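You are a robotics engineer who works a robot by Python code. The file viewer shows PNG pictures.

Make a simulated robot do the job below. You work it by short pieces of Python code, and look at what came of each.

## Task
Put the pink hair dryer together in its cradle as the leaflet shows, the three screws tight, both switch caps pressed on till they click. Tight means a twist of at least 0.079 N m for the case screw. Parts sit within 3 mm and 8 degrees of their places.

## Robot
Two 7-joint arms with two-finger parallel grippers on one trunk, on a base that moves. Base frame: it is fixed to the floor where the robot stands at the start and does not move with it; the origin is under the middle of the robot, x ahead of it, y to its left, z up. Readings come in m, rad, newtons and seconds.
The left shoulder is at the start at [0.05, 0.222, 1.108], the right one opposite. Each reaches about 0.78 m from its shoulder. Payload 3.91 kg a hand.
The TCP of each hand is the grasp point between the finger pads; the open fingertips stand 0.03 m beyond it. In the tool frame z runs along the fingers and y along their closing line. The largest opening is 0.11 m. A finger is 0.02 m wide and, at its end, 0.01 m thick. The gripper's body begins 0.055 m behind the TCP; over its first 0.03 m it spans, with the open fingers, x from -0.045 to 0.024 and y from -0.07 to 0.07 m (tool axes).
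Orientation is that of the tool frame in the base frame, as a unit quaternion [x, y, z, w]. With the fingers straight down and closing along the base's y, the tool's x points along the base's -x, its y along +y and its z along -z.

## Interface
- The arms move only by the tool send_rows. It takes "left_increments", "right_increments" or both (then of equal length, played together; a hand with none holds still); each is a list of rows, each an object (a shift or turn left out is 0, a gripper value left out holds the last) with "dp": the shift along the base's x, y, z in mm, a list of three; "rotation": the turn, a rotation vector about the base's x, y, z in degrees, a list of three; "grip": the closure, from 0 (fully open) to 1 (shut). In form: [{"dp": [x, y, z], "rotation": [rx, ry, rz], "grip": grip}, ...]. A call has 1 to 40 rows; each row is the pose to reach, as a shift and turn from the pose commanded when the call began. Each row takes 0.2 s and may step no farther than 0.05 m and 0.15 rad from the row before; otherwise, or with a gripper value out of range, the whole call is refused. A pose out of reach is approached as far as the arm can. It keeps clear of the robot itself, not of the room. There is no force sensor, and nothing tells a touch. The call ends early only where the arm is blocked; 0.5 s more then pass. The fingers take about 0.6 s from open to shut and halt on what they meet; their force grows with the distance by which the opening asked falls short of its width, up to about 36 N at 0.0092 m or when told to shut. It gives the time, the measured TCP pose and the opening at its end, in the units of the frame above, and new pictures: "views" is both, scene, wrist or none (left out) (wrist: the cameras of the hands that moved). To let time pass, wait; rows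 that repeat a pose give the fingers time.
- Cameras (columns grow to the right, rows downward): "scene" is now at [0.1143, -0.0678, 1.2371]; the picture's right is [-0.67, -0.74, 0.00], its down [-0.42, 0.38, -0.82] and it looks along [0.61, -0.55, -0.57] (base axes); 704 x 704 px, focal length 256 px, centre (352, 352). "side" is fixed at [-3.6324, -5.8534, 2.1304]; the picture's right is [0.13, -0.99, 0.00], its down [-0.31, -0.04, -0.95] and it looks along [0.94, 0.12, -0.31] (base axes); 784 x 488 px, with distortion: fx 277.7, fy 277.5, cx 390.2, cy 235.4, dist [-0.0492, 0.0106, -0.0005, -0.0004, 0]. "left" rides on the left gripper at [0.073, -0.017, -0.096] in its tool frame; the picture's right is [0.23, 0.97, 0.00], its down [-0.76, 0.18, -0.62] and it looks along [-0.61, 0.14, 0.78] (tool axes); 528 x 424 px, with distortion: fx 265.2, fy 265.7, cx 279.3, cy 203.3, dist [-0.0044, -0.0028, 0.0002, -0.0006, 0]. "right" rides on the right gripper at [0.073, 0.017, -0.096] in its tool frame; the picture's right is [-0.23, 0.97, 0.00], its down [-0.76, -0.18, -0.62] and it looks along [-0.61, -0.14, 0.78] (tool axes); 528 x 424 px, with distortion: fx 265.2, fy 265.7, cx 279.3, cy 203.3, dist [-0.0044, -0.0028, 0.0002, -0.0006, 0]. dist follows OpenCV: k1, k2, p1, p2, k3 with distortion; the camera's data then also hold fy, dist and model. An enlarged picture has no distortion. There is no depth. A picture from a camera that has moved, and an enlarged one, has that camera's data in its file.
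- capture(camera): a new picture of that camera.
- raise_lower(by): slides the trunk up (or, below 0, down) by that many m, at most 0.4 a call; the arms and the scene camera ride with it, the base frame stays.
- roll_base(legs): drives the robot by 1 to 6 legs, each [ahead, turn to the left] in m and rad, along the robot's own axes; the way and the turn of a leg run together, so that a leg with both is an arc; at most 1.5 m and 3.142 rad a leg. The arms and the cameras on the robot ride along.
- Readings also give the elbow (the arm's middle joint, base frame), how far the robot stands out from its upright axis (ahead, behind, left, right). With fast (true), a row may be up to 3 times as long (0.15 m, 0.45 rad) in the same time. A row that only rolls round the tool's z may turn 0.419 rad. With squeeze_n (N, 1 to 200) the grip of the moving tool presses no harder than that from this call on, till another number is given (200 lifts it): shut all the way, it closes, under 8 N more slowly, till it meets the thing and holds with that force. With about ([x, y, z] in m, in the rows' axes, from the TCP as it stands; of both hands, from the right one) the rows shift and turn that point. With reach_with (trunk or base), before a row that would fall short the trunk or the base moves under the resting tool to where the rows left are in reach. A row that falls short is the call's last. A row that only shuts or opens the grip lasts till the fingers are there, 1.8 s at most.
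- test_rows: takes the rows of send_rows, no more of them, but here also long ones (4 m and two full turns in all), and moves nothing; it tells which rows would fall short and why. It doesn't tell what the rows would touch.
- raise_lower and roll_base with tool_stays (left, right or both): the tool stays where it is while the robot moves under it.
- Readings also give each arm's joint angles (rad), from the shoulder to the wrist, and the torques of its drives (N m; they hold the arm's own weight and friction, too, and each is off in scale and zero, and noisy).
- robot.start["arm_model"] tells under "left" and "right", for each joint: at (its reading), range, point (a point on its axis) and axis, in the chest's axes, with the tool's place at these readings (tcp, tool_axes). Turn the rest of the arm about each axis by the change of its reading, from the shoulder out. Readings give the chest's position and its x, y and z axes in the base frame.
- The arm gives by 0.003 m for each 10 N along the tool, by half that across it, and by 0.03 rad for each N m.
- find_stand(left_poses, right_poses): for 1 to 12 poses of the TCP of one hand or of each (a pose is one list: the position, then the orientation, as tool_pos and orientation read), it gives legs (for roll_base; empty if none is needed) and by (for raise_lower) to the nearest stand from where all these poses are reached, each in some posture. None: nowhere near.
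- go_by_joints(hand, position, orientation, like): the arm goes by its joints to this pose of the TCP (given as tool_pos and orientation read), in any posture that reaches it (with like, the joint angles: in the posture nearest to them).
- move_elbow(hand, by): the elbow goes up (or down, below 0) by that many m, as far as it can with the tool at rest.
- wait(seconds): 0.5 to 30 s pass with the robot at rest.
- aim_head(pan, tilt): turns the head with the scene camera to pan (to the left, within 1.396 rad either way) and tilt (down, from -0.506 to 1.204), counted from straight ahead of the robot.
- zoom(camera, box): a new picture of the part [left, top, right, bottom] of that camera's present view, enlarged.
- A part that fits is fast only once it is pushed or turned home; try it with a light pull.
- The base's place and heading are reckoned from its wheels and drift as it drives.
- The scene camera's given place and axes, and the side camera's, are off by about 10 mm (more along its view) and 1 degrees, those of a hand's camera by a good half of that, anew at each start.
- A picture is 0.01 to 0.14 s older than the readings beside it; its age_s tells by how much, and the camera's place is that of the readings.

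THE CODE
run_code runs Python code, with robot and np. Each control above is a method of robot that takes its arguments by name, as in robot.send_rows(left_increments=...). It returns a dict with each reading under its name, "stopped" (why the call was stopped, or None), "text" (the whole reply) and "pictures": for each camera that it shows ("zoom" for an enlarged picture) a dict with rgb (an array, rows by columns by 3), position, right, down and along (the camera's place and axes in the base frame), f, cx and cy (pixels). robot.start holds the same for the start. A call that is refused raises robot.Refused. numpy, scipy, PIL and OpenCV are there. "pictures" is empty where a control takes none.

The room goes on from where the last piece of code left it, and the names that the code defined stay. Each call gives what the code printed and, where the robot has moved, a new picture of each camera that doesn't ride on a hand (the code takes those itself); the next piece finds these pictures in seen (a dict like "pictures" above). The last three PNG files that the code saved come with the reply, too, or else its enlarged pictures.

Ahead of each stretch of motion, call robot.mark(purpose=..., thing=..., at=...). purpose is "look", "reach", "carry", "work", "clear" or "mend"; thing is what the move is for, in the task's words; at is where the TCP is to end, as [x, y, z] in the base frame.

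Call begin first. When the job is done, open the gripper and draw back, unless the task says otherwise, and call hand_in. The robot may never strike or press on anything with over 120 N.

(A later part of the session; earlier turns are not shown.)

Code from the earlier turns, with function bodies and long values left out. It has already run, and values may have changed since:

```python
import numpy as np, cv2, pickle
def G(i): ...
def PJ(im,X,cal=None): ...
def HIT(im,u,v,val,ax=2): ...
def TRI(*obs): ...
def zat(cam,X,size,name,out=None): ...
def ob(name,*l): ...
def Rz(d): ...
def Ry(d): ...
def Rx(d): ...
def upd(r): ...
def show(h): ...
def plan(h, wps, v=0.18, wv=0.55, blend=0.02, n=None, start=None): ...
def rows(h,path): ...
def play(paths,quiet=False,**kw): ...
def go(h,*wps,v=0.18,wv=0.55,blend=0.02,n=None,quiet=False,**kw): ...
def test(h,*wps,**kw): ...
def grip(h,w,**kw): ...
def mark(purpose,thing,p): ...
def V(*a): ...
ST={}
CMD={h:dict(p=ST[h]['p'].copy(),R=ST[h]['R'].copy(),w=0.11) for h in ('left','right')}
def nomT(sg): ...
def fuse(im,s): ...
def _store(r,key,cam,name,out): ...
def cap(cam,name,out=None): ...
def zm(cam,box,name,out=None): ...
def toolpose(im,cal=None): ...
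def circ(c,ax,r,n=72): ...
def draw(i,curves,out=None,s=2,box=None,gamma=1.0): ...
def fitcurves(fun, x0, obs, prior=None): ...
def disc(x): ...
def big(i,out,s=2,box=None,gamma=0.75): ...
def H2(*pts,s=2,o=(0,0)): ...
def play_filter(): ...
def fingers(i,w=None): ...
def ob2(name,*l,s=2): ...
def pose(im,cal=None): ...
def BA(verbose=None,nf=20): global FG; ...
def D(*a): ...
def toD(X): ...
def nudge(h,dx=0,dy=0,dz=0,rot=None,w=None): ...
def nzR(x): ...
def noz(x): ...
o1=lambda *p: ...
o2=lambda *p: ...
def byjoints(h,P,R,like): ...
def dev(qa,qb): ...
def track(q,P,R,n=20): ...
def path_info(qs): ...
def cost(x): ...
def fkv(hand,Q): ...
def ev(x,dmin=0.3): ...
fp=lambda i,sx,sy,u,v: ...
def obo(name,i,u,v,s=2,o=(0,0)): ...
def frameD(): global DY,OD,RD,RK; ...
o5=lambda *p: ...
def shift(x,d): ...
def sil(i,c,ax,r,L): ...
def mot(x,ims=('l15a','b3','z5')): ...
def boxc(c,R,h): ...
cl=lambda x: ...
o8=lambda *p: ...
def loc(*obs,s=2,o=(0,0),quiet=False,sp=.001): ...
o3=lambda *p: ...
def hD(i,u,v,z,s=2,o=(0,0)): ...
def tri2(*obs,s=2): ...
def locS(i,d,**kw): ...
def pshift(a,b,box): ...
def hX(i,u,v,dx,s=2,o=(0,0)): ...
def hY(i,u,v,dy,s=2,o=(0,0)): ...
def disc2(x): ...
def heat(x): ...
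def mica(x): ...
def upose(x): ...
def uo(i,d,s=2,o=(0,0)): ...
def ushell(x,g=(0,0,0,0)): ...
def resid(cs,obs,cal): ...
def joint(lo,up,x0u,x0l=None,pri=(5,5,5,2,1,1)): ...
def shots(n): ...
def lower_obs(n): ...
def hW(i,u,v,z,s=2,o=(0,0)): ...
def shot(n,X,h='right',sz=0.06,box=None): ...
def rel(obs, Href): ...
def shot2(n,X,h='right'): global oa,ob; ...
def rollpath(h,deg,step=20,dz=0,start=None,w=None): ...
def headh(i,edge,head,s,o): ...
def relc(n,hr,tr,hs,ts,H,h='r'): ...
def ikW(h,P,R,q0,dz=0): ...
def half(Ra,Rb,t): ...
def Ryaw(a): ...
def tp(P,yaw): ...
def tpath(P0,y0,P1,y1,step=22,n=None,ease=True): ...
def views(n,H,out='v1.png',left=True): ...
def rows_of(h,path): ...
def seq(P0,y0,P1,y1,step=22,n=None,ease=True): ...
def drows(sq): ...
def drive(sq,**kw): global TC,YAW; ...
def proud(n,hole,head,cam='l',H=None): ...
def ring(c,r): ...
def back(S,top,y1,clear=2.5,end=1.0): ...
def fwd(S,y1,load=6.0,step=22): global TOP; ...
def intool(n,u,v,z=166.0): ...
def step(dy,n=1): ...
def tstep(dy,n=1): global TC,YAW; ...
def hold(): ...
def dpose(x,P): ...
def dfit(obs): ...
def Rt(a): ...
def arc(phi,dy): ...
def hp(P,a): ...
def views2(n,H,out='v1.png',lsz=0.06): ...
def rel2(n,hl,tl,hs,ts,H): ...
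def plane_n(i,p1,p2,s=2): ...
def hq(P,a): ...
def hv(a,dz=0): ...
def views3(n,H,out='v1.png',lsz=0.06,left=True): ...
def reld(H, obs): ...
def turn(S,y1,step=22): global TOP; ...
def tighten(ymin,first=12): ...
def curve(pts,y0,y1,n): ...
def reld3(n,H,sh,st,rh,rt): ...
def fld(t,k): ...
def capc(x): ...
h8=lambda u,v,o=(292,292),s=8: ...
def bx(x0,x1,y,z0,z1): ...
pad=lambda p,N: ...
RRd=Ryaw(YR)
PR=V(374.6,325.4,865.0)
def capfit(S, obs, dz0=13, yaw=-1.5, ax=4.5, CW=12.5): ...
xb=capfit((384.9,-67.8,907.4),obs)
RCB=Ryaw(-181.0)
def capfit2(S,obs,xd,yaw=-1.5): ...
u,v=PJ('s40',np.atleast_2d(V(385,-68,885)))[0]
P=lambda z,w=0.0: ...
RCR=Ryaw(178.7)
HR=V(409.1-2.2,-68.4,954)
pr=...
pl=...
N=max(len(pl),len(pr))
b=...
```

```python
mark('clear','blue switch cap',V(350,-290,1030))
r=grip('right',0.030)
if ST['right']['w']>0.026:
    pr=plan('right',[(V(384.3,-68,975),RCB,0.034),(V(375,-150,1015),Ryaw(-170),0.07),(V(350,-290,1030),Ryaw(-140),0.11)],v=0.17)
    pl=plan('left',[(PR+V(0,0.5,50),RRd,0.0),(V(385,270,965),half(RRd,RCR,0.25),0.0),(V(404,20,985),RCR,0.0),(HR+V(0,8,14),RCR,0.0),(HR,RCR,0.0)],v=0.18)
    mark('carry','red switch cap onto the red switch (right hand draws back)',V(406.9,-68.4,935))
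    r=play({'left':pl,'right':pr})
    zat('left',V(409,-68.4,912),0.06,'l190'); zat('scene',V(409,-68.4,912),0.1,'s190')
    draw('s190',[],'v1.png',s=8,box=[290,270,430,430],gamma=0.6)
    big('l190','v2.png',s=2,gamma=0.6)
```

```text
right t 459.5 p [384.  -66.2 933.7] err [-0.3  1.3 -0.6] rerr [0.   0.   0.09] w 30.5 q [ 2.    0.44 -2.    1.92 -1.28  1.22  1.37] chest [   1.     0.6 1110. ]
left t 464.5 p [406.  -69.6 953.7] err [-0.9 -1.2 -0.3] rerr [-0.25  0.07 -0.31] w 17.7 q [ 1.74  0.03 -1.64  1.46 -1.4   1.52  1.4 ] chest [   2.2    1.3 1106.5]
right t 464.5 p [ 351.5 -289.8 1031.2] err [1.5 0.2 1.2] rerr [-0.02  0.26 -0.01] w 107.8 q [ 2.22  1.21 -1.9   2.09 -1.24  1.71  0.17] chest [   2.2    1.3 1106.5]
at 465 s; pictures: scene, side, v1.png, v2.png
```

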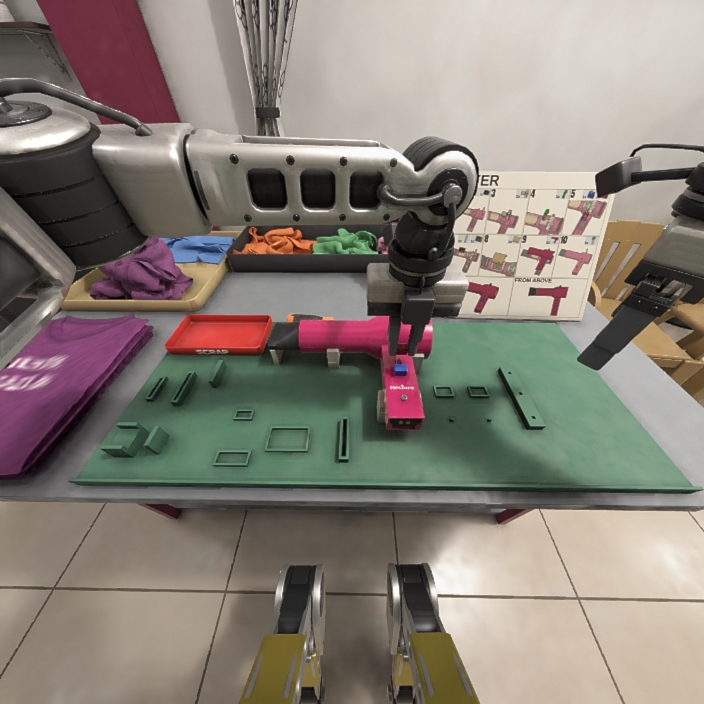

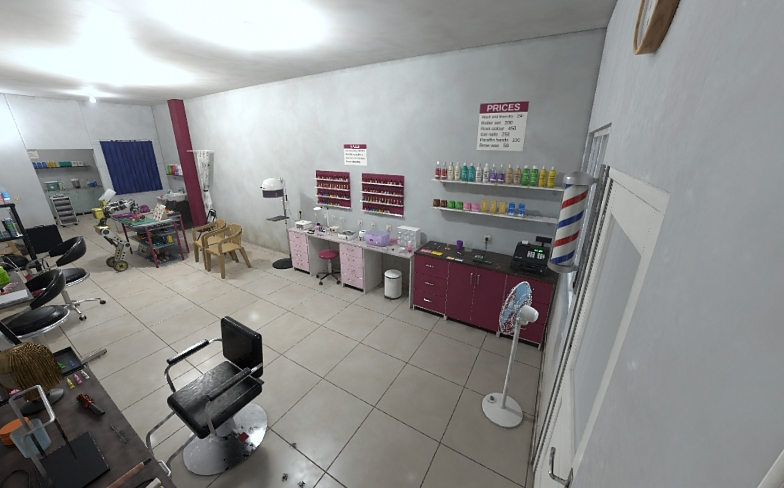

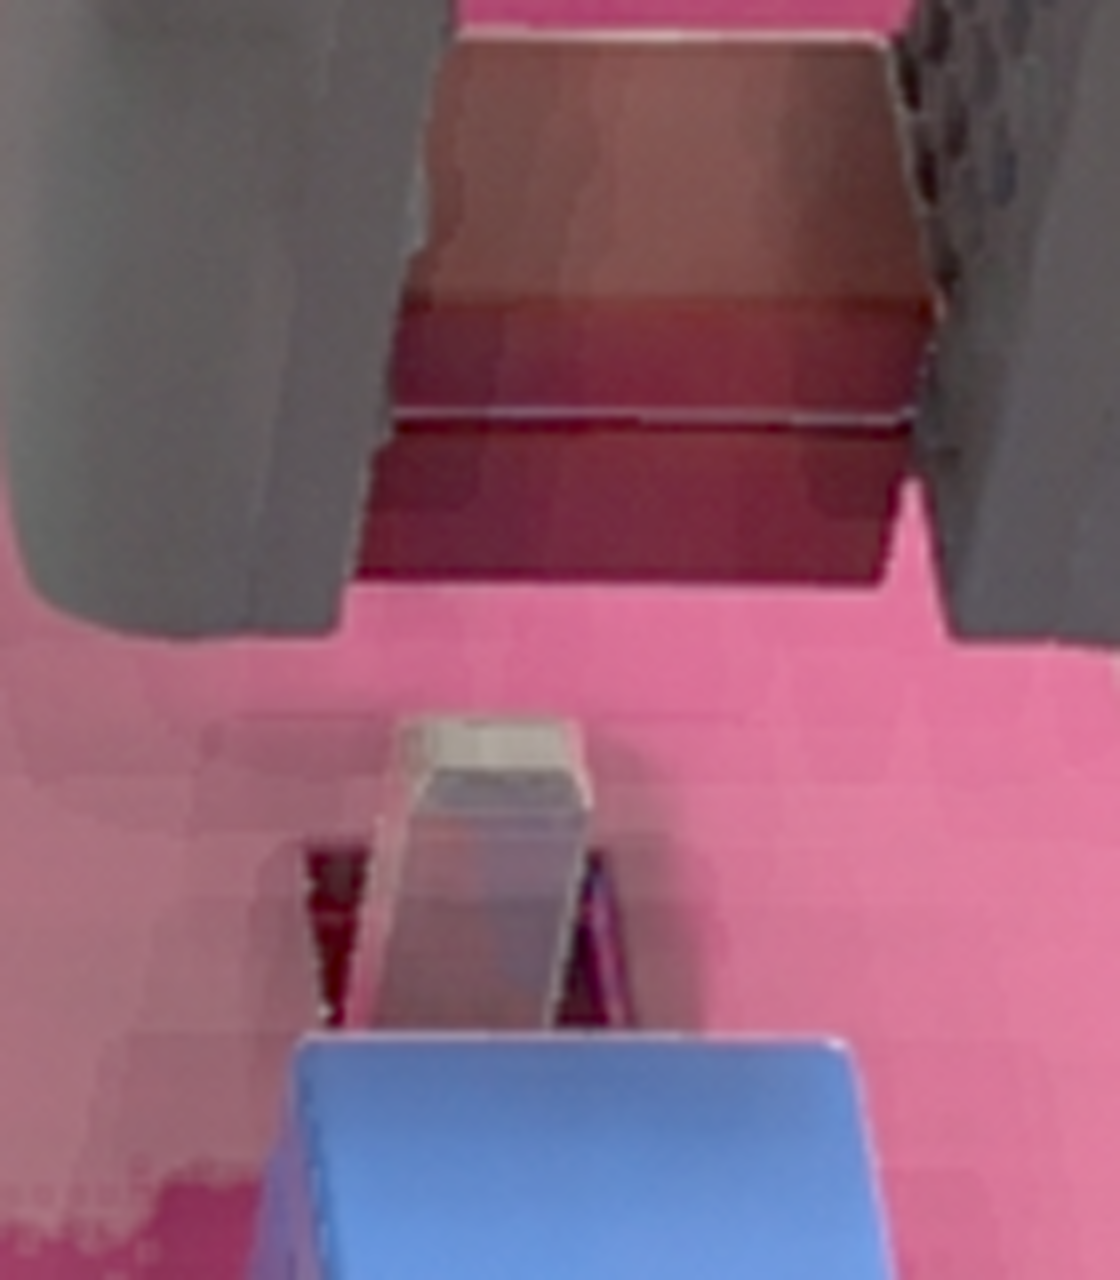

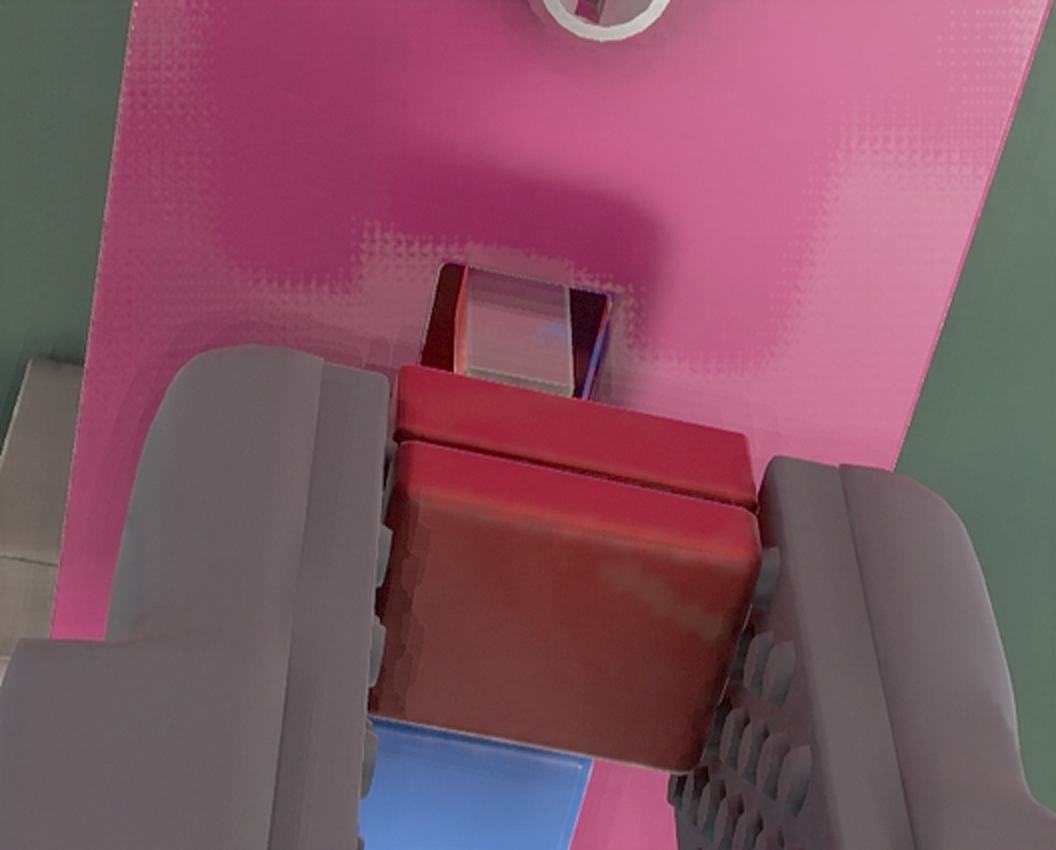

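```python
so=(290,270); z0=(0,0)
obs=[('s190','s',(-1,1),(410,810),8,so),('s190','s',(-1,-1),(590,812),8,so),('s190','b',(-1,-1),(882,587),8,so),('s190','be',-1,(400,580),8,so),
('s190','t',(-1,-1),(938,303),8,so),('s190','te',1,(650,40),8,so),('s190','w',(1,1),(303,845),8,so),('s190','w',(1,-1),(610,850),8,so),
('l190','s',(1,1),(467,369),2,z0),('l190','s',(1,-1),(573,387),2,z0),('l190','w',(1,1),(440,262),2,z0),('l190','w',(1,-1),(613,293),2,z0),
('l190','b',(1,1),(399,364),2,z0),('l190','b',(1,-1),(748,434),2,z0),('l190','te',-1,(550,745),2,z0)]
xr=capfit((409.1,-68.4,907.4),obs)
x=capfit2((409.1,-68.4,907.4),obs,xb)
```

```text
res [ 0.5 -0.1  0.3 -0.1 -0.  -0.5 -0.1  0.3  0.8 -0.2  0.1  0.2 -1.2 -0.  -0.  -0.9 -0.3  0.8  0.2 -1.2  0.2  1.3 -0.1 -0.1 -0.1  0.   0. ]
cap-stem [ 1.68 -1.41 12.25] +- [0.07 0.05 0.1 ] yaw 0.1 stem [4.56 5.89] cap [12.2  17.76] win [ 8.37 10.04  0.02 -0.12] shifts [-9.  20.1  2.  -0.1]
res [ 0.2 -0.3  0.1 -0.4  0.2 -0.   0.3  0.6  1.2 -0.7 -0.1  0.1 -1.  -0.2 -0.3 -1.5 -0.2  0.3 -0.1 -0.7  0.8  2.  -0.8 -1.1  0.9 -0.8  1.8]
cap-stem [ 1.59 -1.43 12.19] yaw 0.1 shifts [-9.2 20.   1.8 -0.5]
at 465 s; pictures: none, as the robot has not moved
```

```python
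CRd=V(405.3,-67.2,943.3)
r=go('left',(CRd,RCR,0.0),v=0.025)
zat('left',V(409,-68.4,908),0.06,'l191'); zat('scene',V(409,-68.4,912),0.1,'s191')
draw('s191',[],'v1.png',s=10,box=[310,290,420,410],gamma=0.6)
draw('l191',[],'v2.png',s=4,box=[150,100,400,380],gamma=0.6)
```

```text
left t 465.7 p [406.7 -67.3 943.8] err [ 1.4 -0.1  0.5] rerr [-0.25  0.07 -0.31] w 17.7 q [ 1.72  0.04 -1.66  1.48 -1.42  1.5   1.4 ] chest [   2.     1.4 1106.5]
at 466 s; pictures: scene, side, v1.png, v2.png
```

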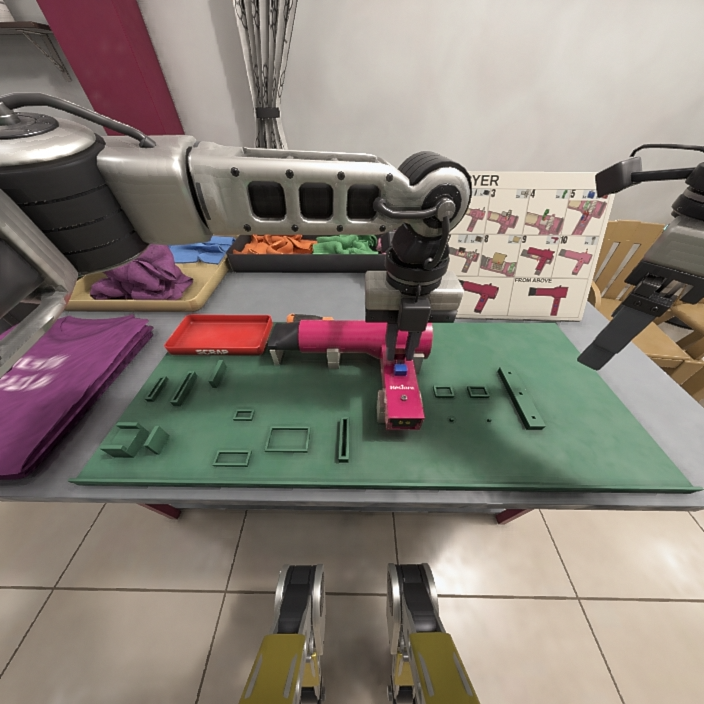

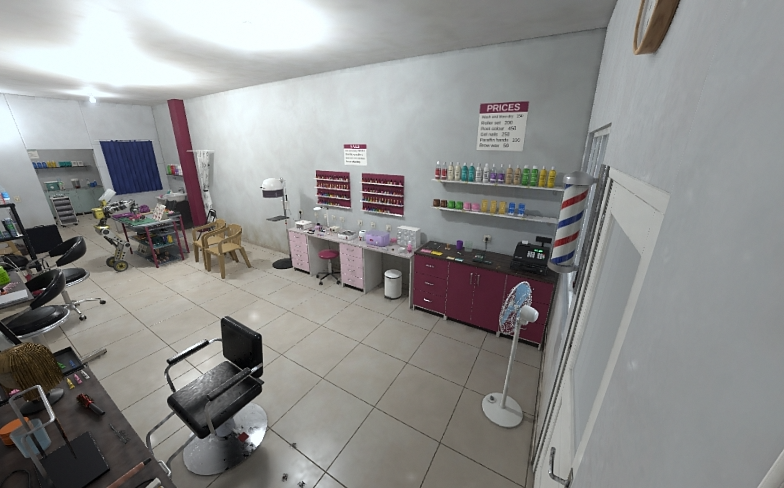

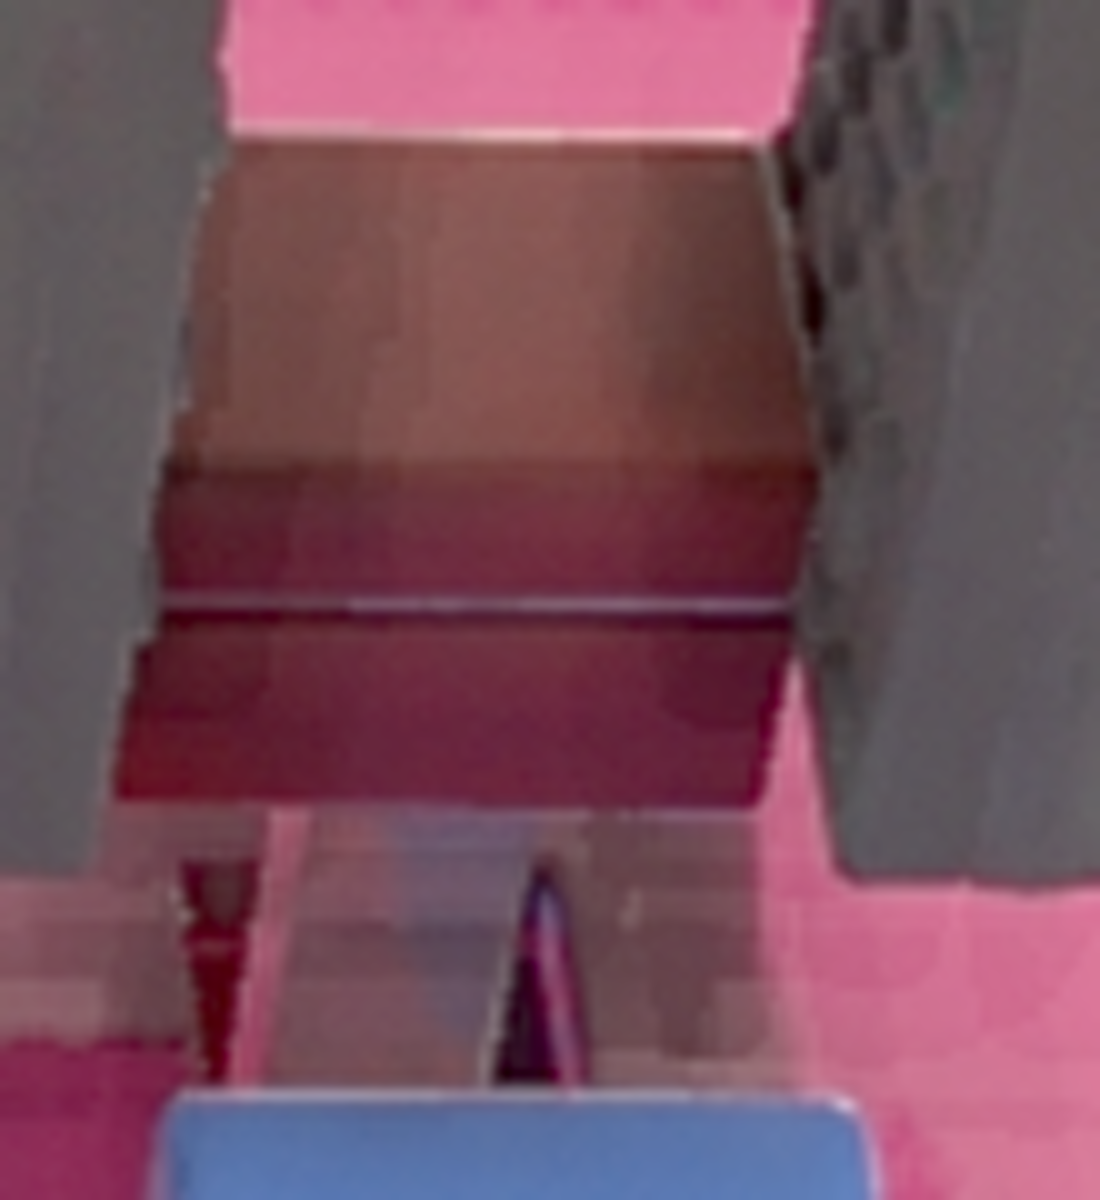

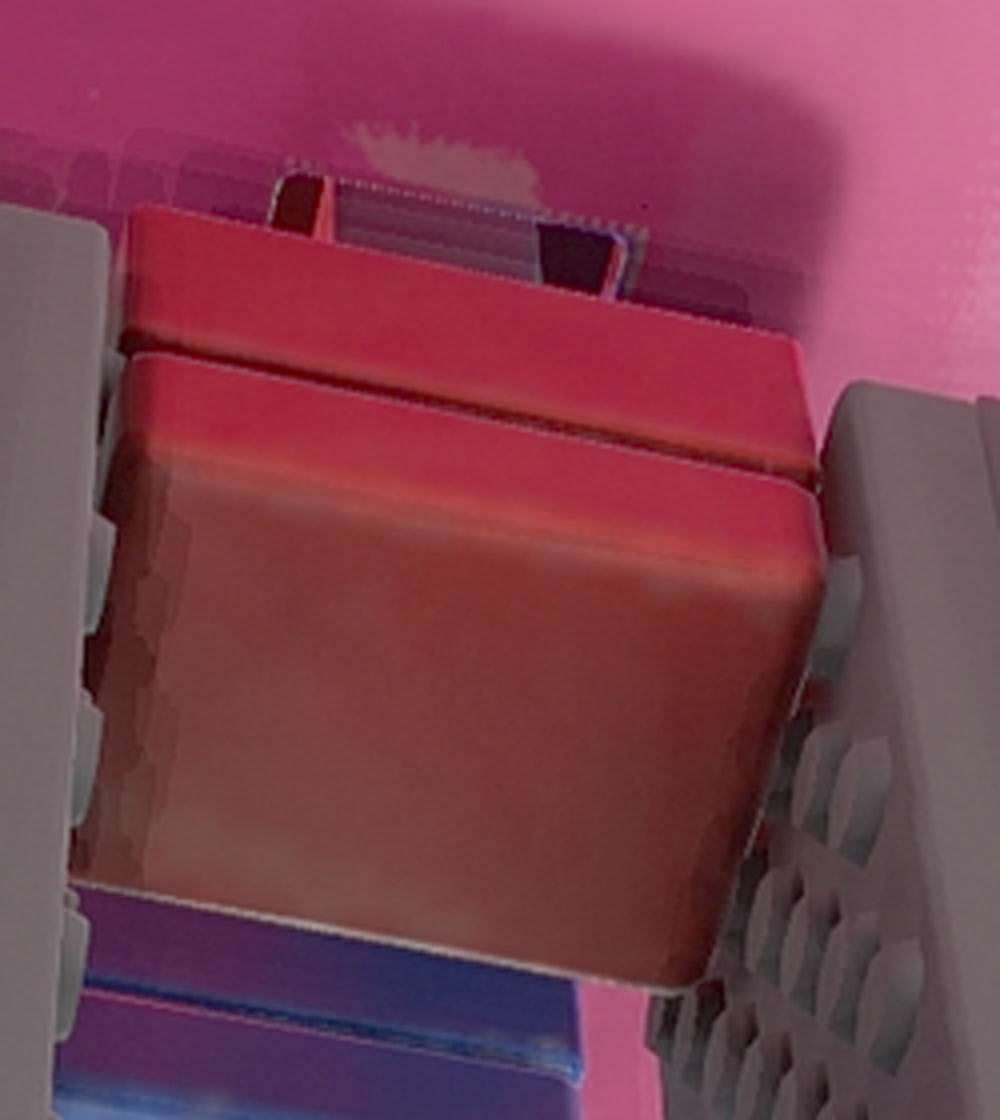

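```python
so,ro=(310,290),(150,100)
obs=[('s191','b',(-1,-1),(760,809),10,so),('s191','be',-1,(200,801),10,so),('s191','t',(-1,-1),(828,468),10,so),('s191','te',1,(500,137),10,so),('s191','w',(1,1),(178,857),10,so),('s191','w',(1,-1),(562,862),10,so),
('l191','w',(1,1),(280,170),4,ro),('l191','w',(1,-1),(632,234),4,ro),('l191','b',(1,1),(128,203),4,ro),('l191','b',(1,-1),(802,338),4,ro),('l191','te',-1,(400,942),4,ro)]
x=capfit2((409.1,-68.4,907.4),obs,xr)
```

```text
res [ 0.2 -0.5 -0.4  0.4  0.6 -0.2  0.4  0.3 -1.   0.2  0.3 -0.9 -0.   0.9 -0.1  0.4 -0.4  0.7 -1.2]
cap-stem [1.64 0.76 1.94] yaw -0.1 shifts [-6.4 18.4  2.3  0. ]
at 466 s; pictures: none, as the robot has not moved
```

```python
CRd=V(403.8,-67.9,942.3)
r=play({'left':[dict(p=V(404.2,-67.7,942.9),R=RCR,w=0.0),dict(p=CRd,R=RCR,w=0.0)]})
zat('left',V(409,-68.4,908),0.06,'l192'); zat('scene',V(409,-68.4,912),0.1,'s192')
draw('s192',[],'v1.png',s=10,box=[310,290,420,410],gamma=0.6)
draw('l192',[],'v2.png',s=4,box=[150,100,400,380],gamma=0.6)
```

```text
left t 466.5 p [403.9 -68.8 942.9] err [ 0.1 -0.9  0.6] rerr [-0.25  0.07 -0.31] w 17.7 q [ 1.72  0.04 -1.66  1.48 -1.42  1.5   1.4 ] chest [   2.1    1.3 1106.5]
at 467 s; pictures: scene, side, v1.png, v2.png
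```

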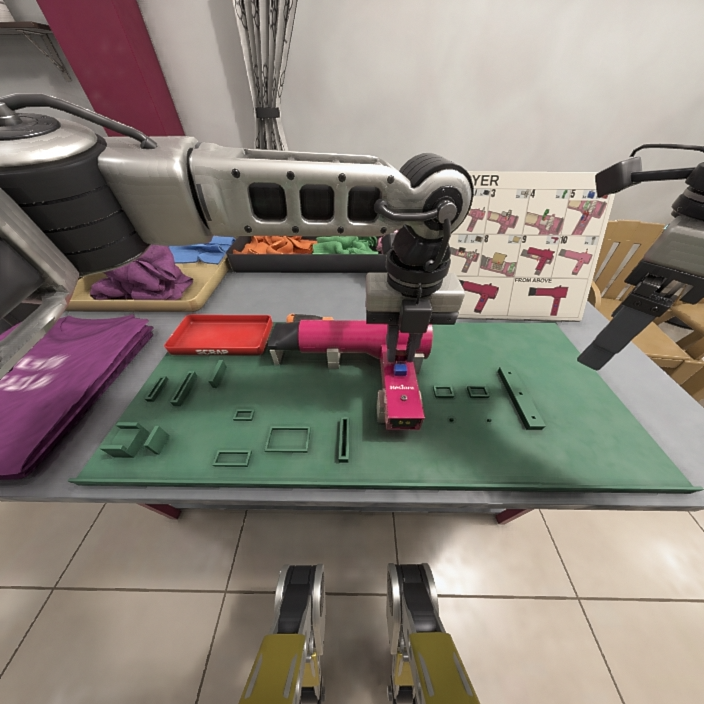

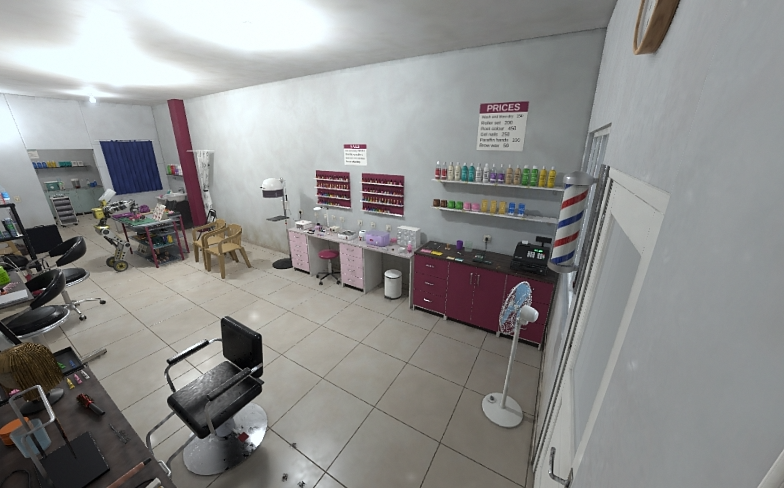

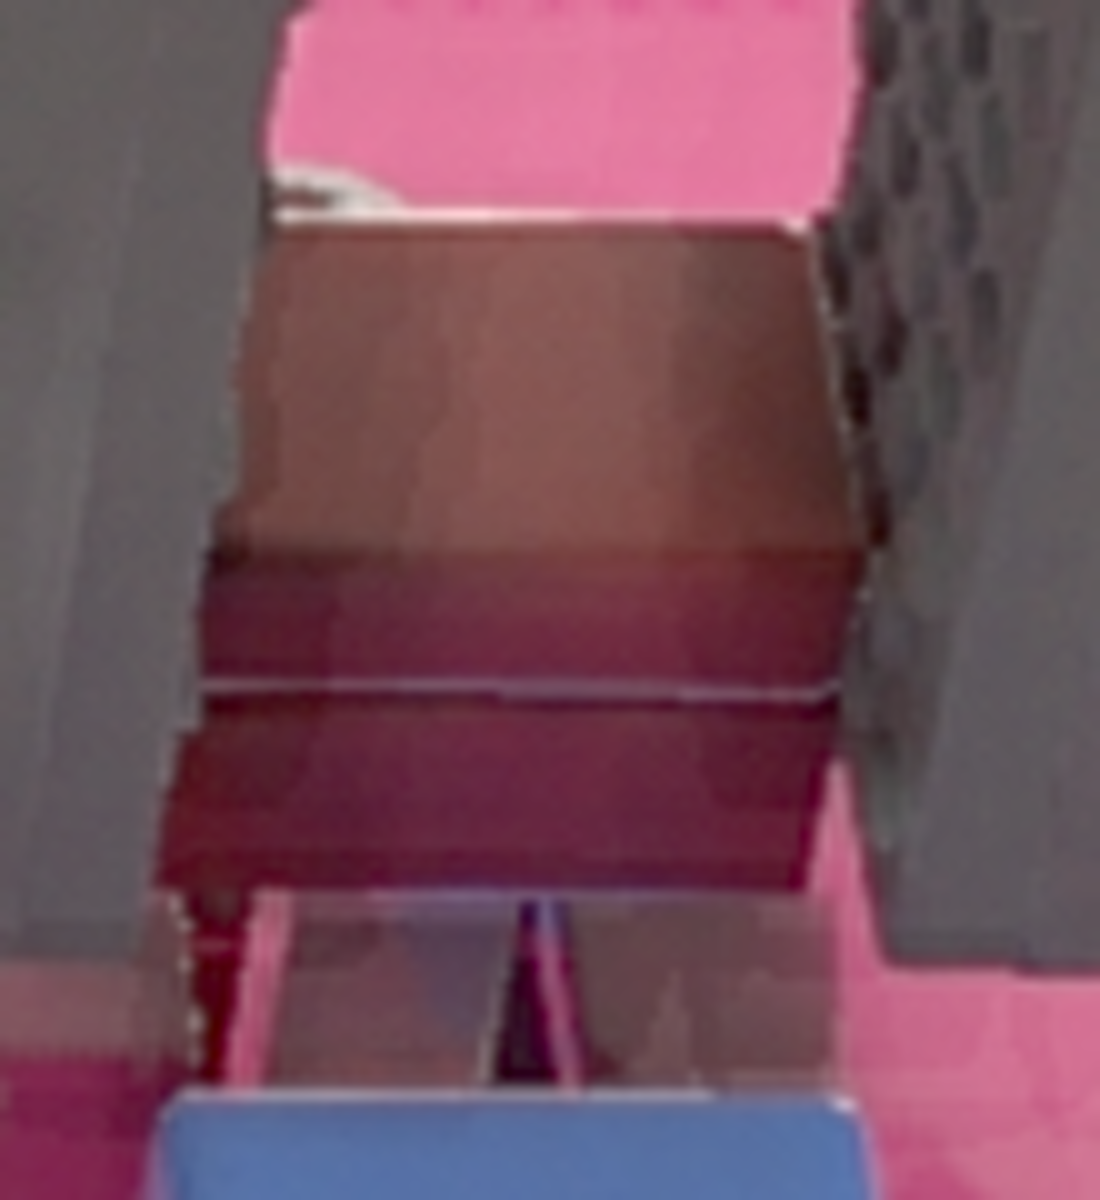

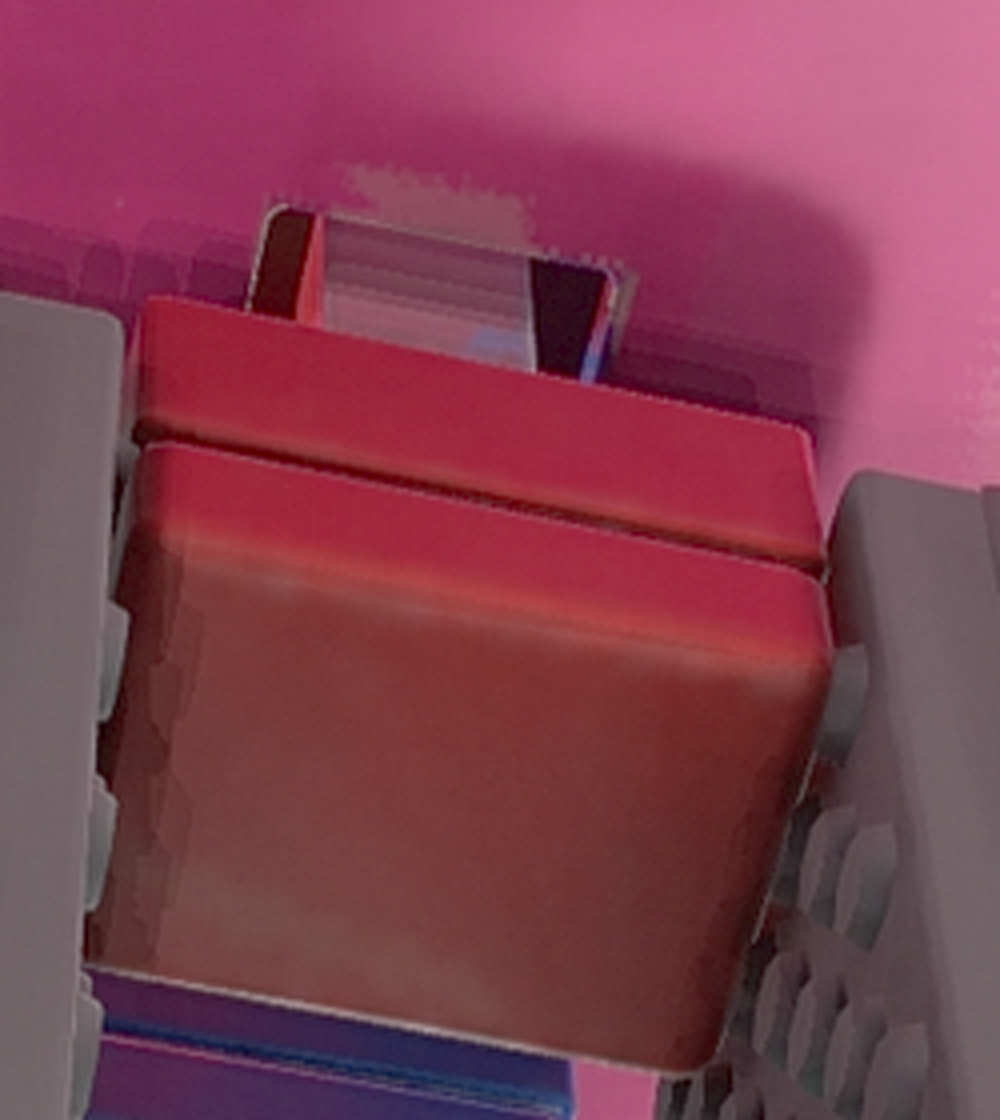

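```python
obs=[('s192','b',(-1,-1),(806,894),10,so),('s192','be',-1,(250,887),10,so),('s192','t',(-1,-1),(873,553),10,so),('s192','te',1,(550,222),10,so),('s192','w',(1,1),(178,857),10,so),('s192','w',(1,-1),(562,862),10,so),
('l192','w',(1,1),(269,203),4,ro),('l192','w',(1,-1),(622,268),4,ro),('l192','b',(1,1),(141,293),4,ro),('l192','b',(1,-1),(813,428),4,ro),('l192','te',-1,(400,1025),4,ro)]
x=capfit2((409.1,-68.4,907.4),obs,xr)
```

```text
res [ 0.3 -0.6 -0.5  0.6  0.7 -0.4  0.2  0.4 -1.1  0.3  0.2 -0.9  0.2  0.9  0.3  0.6 -1.   0.7 -1.4]
cap-stem [-0.42 -0.31  0.96] yaw -0.1 shifts [-8.7 25.3  2.1  0.2]
at 467 s; pictures: none, as the robot has not moved
```

```python
mark('work','red switch cap, pressed onto its stem',V(404.1,-67.7,930))
Q=lambda z,w=0.0:dict(p=V(404.1,-67.7,z),R=RCR,w=w)
t0=ST['left']['tq'].copy()
r=play({'left':[Q(941),Q(939.3),Q(937.5)]}); print(t0,ST['left']['tq'])
zat('scene',V(409,-68.4,912),0.1,'s193'); draw('s193',[],'v1.png',s=10,box=[310,290,420,410],gamma=0.6)
if (ST['left']['p'][2]-CMD['left']['p'][2])<0.0018:
    r=play({'left':[Q(935.5),Q(933.5),Q(931.5),Q(930),Q(929.2)]}); print(ST['left']['tq'])
    zat('left',V(409,-68.4,905),0.06,'l194'); zat('scene',V(409,-68.4,912),0.1,'s194')
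    draw('s194',[],'v2.png',s=8,box=[300,290,430,460],gamma=0.6)
    draw('l194',[],'v3.png',s=4,box=[150,100,400,380],gamma=0.6)
```

```text
left t 467.5 p [405.3 -68.  938.2] err [ 1.2 -0.3  0.7] rerr [-0.25  0.07 -0.31] w 17.7 q [ 1.71  0.04 -1.66  1.48 -1.43  1.49  1.4 ] chest [   2.1    1.3 1106.5]
[11.8   0.81  5.43 -0.78 -0.1  -0.1  -0.03] [11.69  0.43  5.41 -0.83 -0.04 -0.09 -0.08]
left t 468.6 p [405.  -68.4 935.4] err [ 0.9 -0.7  6.2] rerr [-0.3  -0.29 -0.19] w 17.7 q [ 1.7   0.04 -1.67  1.49 -1.43  1.48  1.41] chest [   1.6    1.4 1106.7]
[ 8.16  0.84  2.41 -0.34 -0.15 -0.06 -0.07]
at 469 s; pictures: scene, side, v1.png, v2.png, v3.png
```

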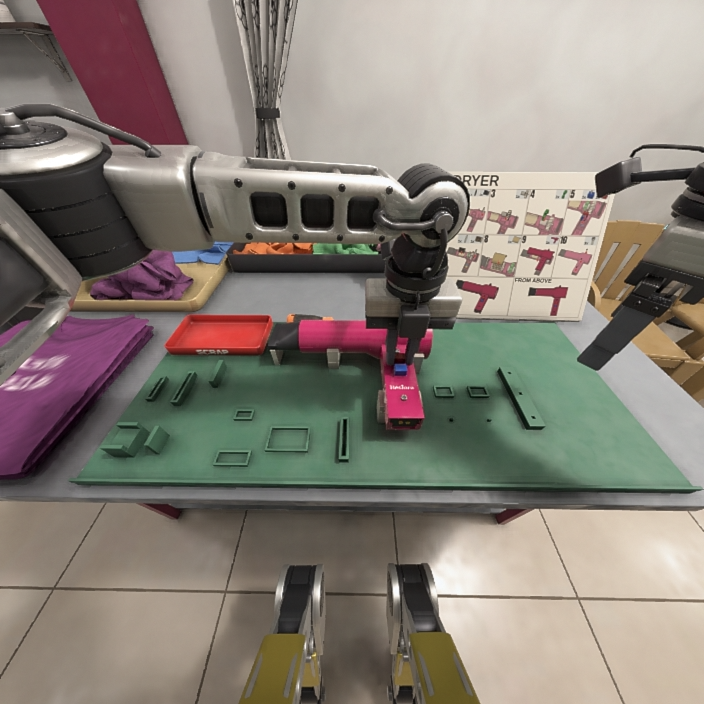

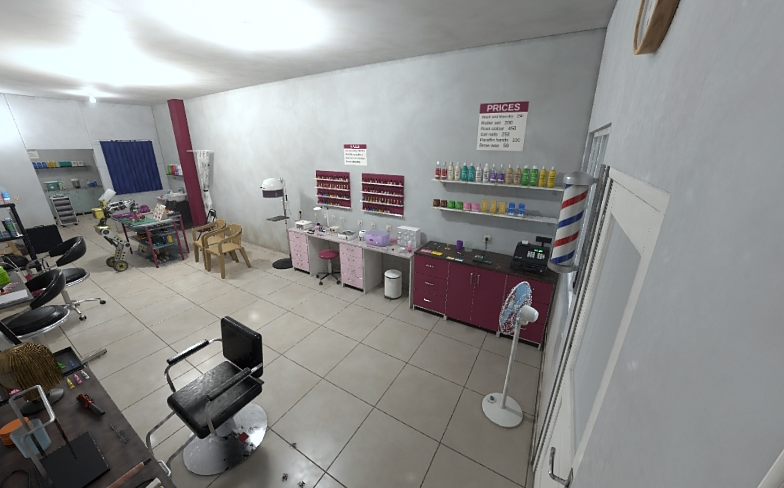

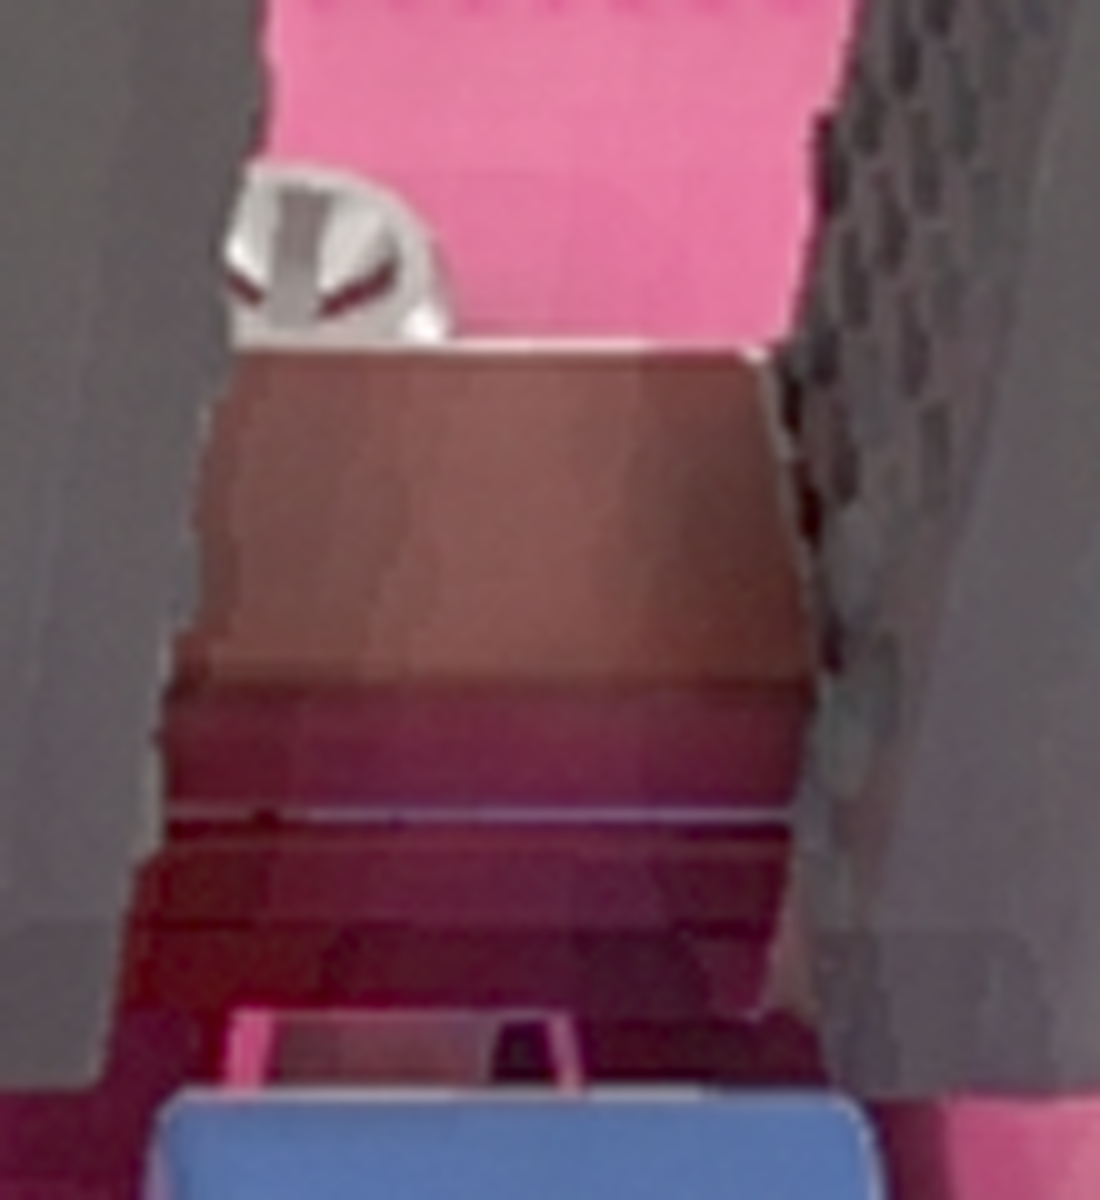

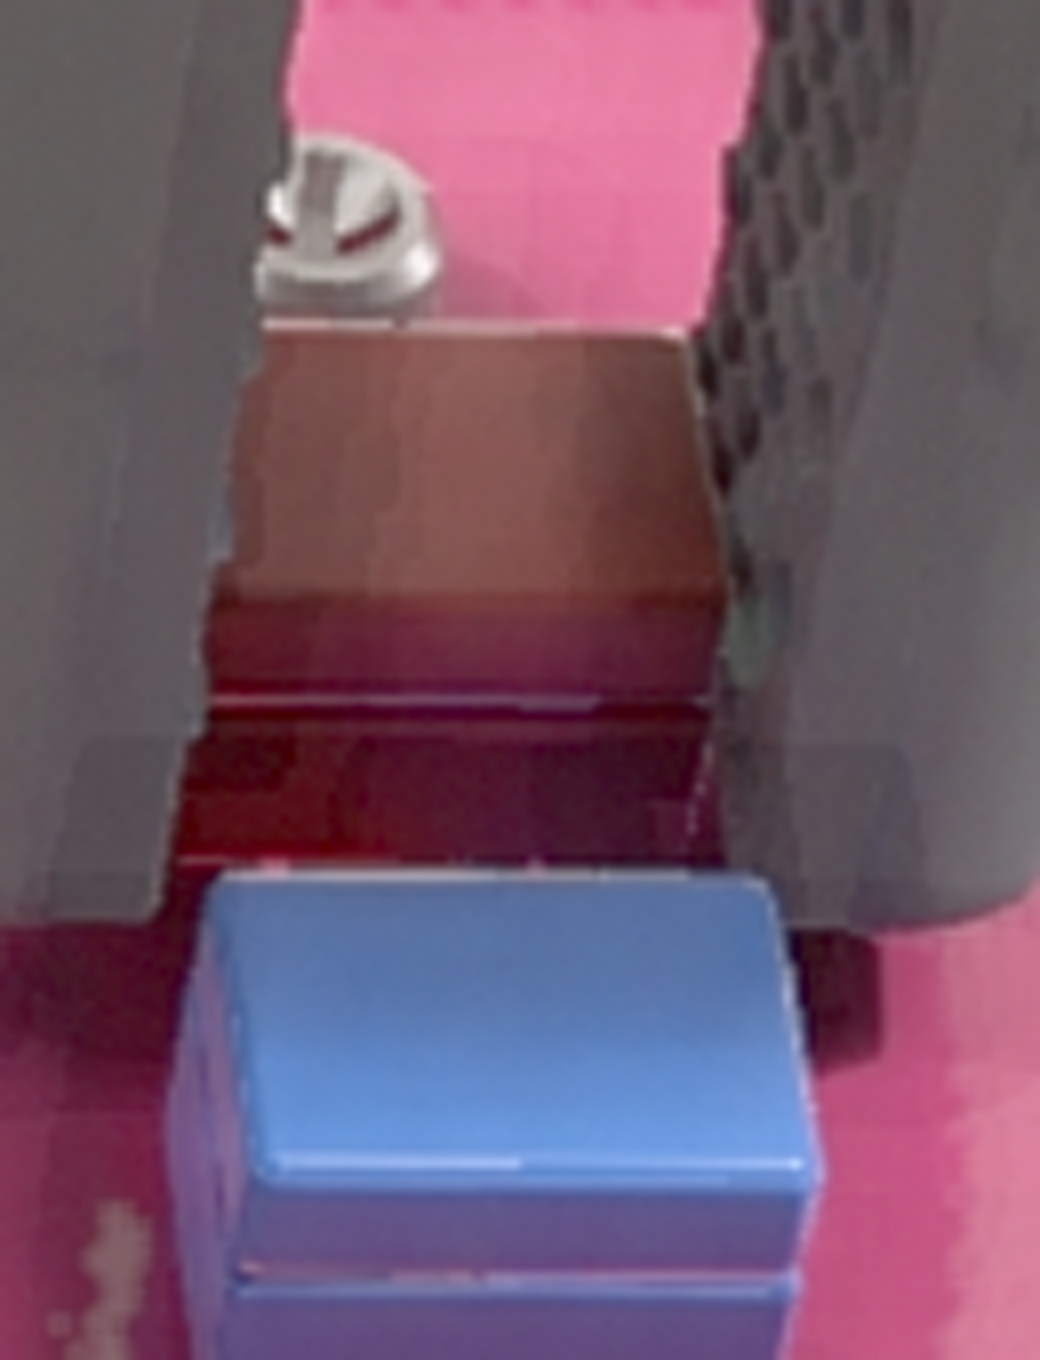

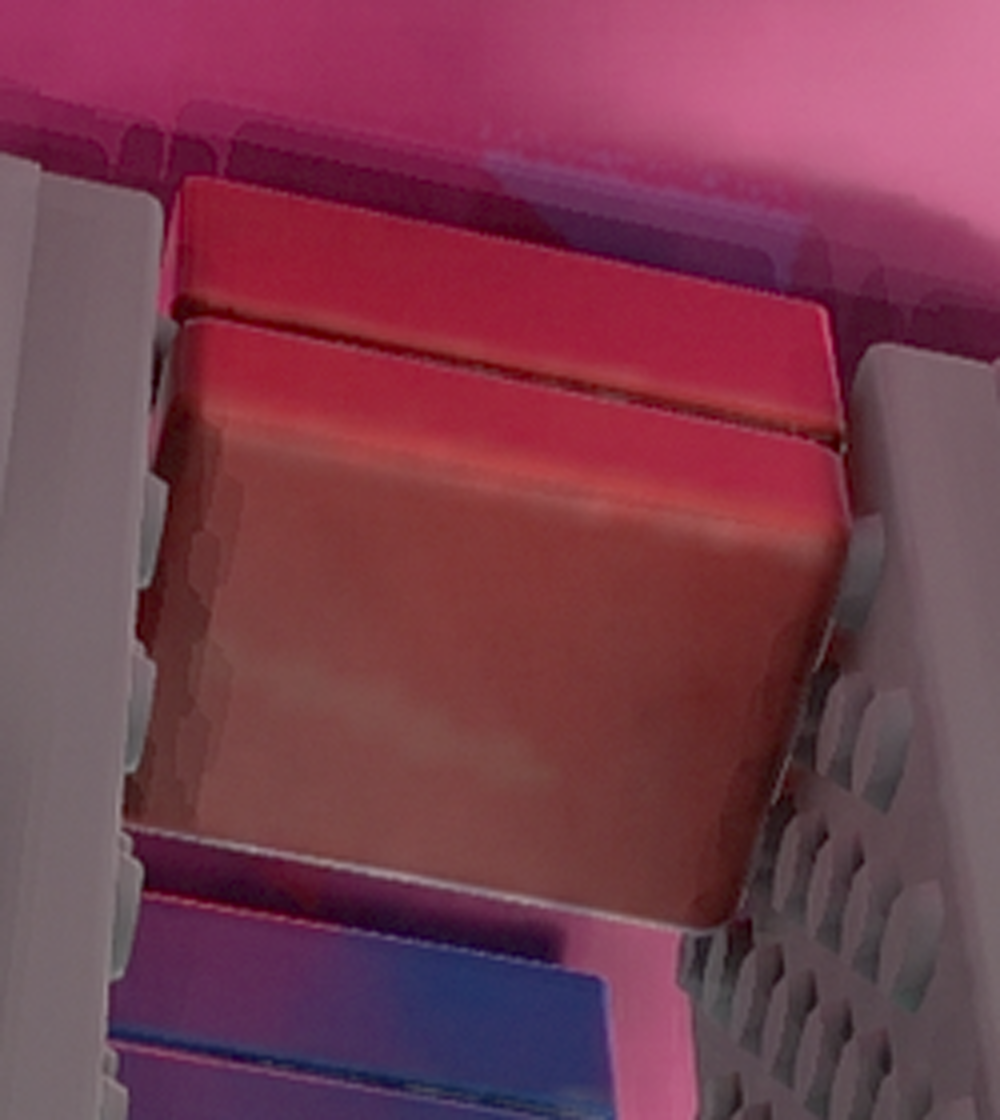

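```python
o=(300,290)
for n,z,pr_,pb_ in [('far top',912.2,(480,327),(490,874)),('groove',907.2,(450,703),(520,1274))]:
    a=hW('s194',*pr_,z,s=8,o=o); b=hW('s194',*pb_,z,s=8,o=o); print(n,a.round(2),b.round(2),(a-b).round(2))
print(PJ('s194',np.array([V(415,-68,912),V(415,-68,913),V(416,-68,912)])))
a=hW('s176b',662,616,906.4); b=hW('s176b',683,746,906.4); print('stems',a,b,a-b)
big('s194','v1.png',s=2)
```

```text
far top [415.98 -71.41 912.2 ] [391.74 -68.34 912.2 ] [24.24 -3.07  0.  ]
groove [403.64 -69.35 907.2 ] [379.36 -68.21 907.2 ] [24.28 -1.15  0.  ]
[[347.1602 333.7221]
 [347.6296 331.1122]
 [346.6573 331.0187]]
stems [406.6736 -68.3783 906.4   ] [382.9783 -67.9914 906.4   ] [23.6953 -0.3869  0.    ]
at 469 s; pictures: v1.png
```

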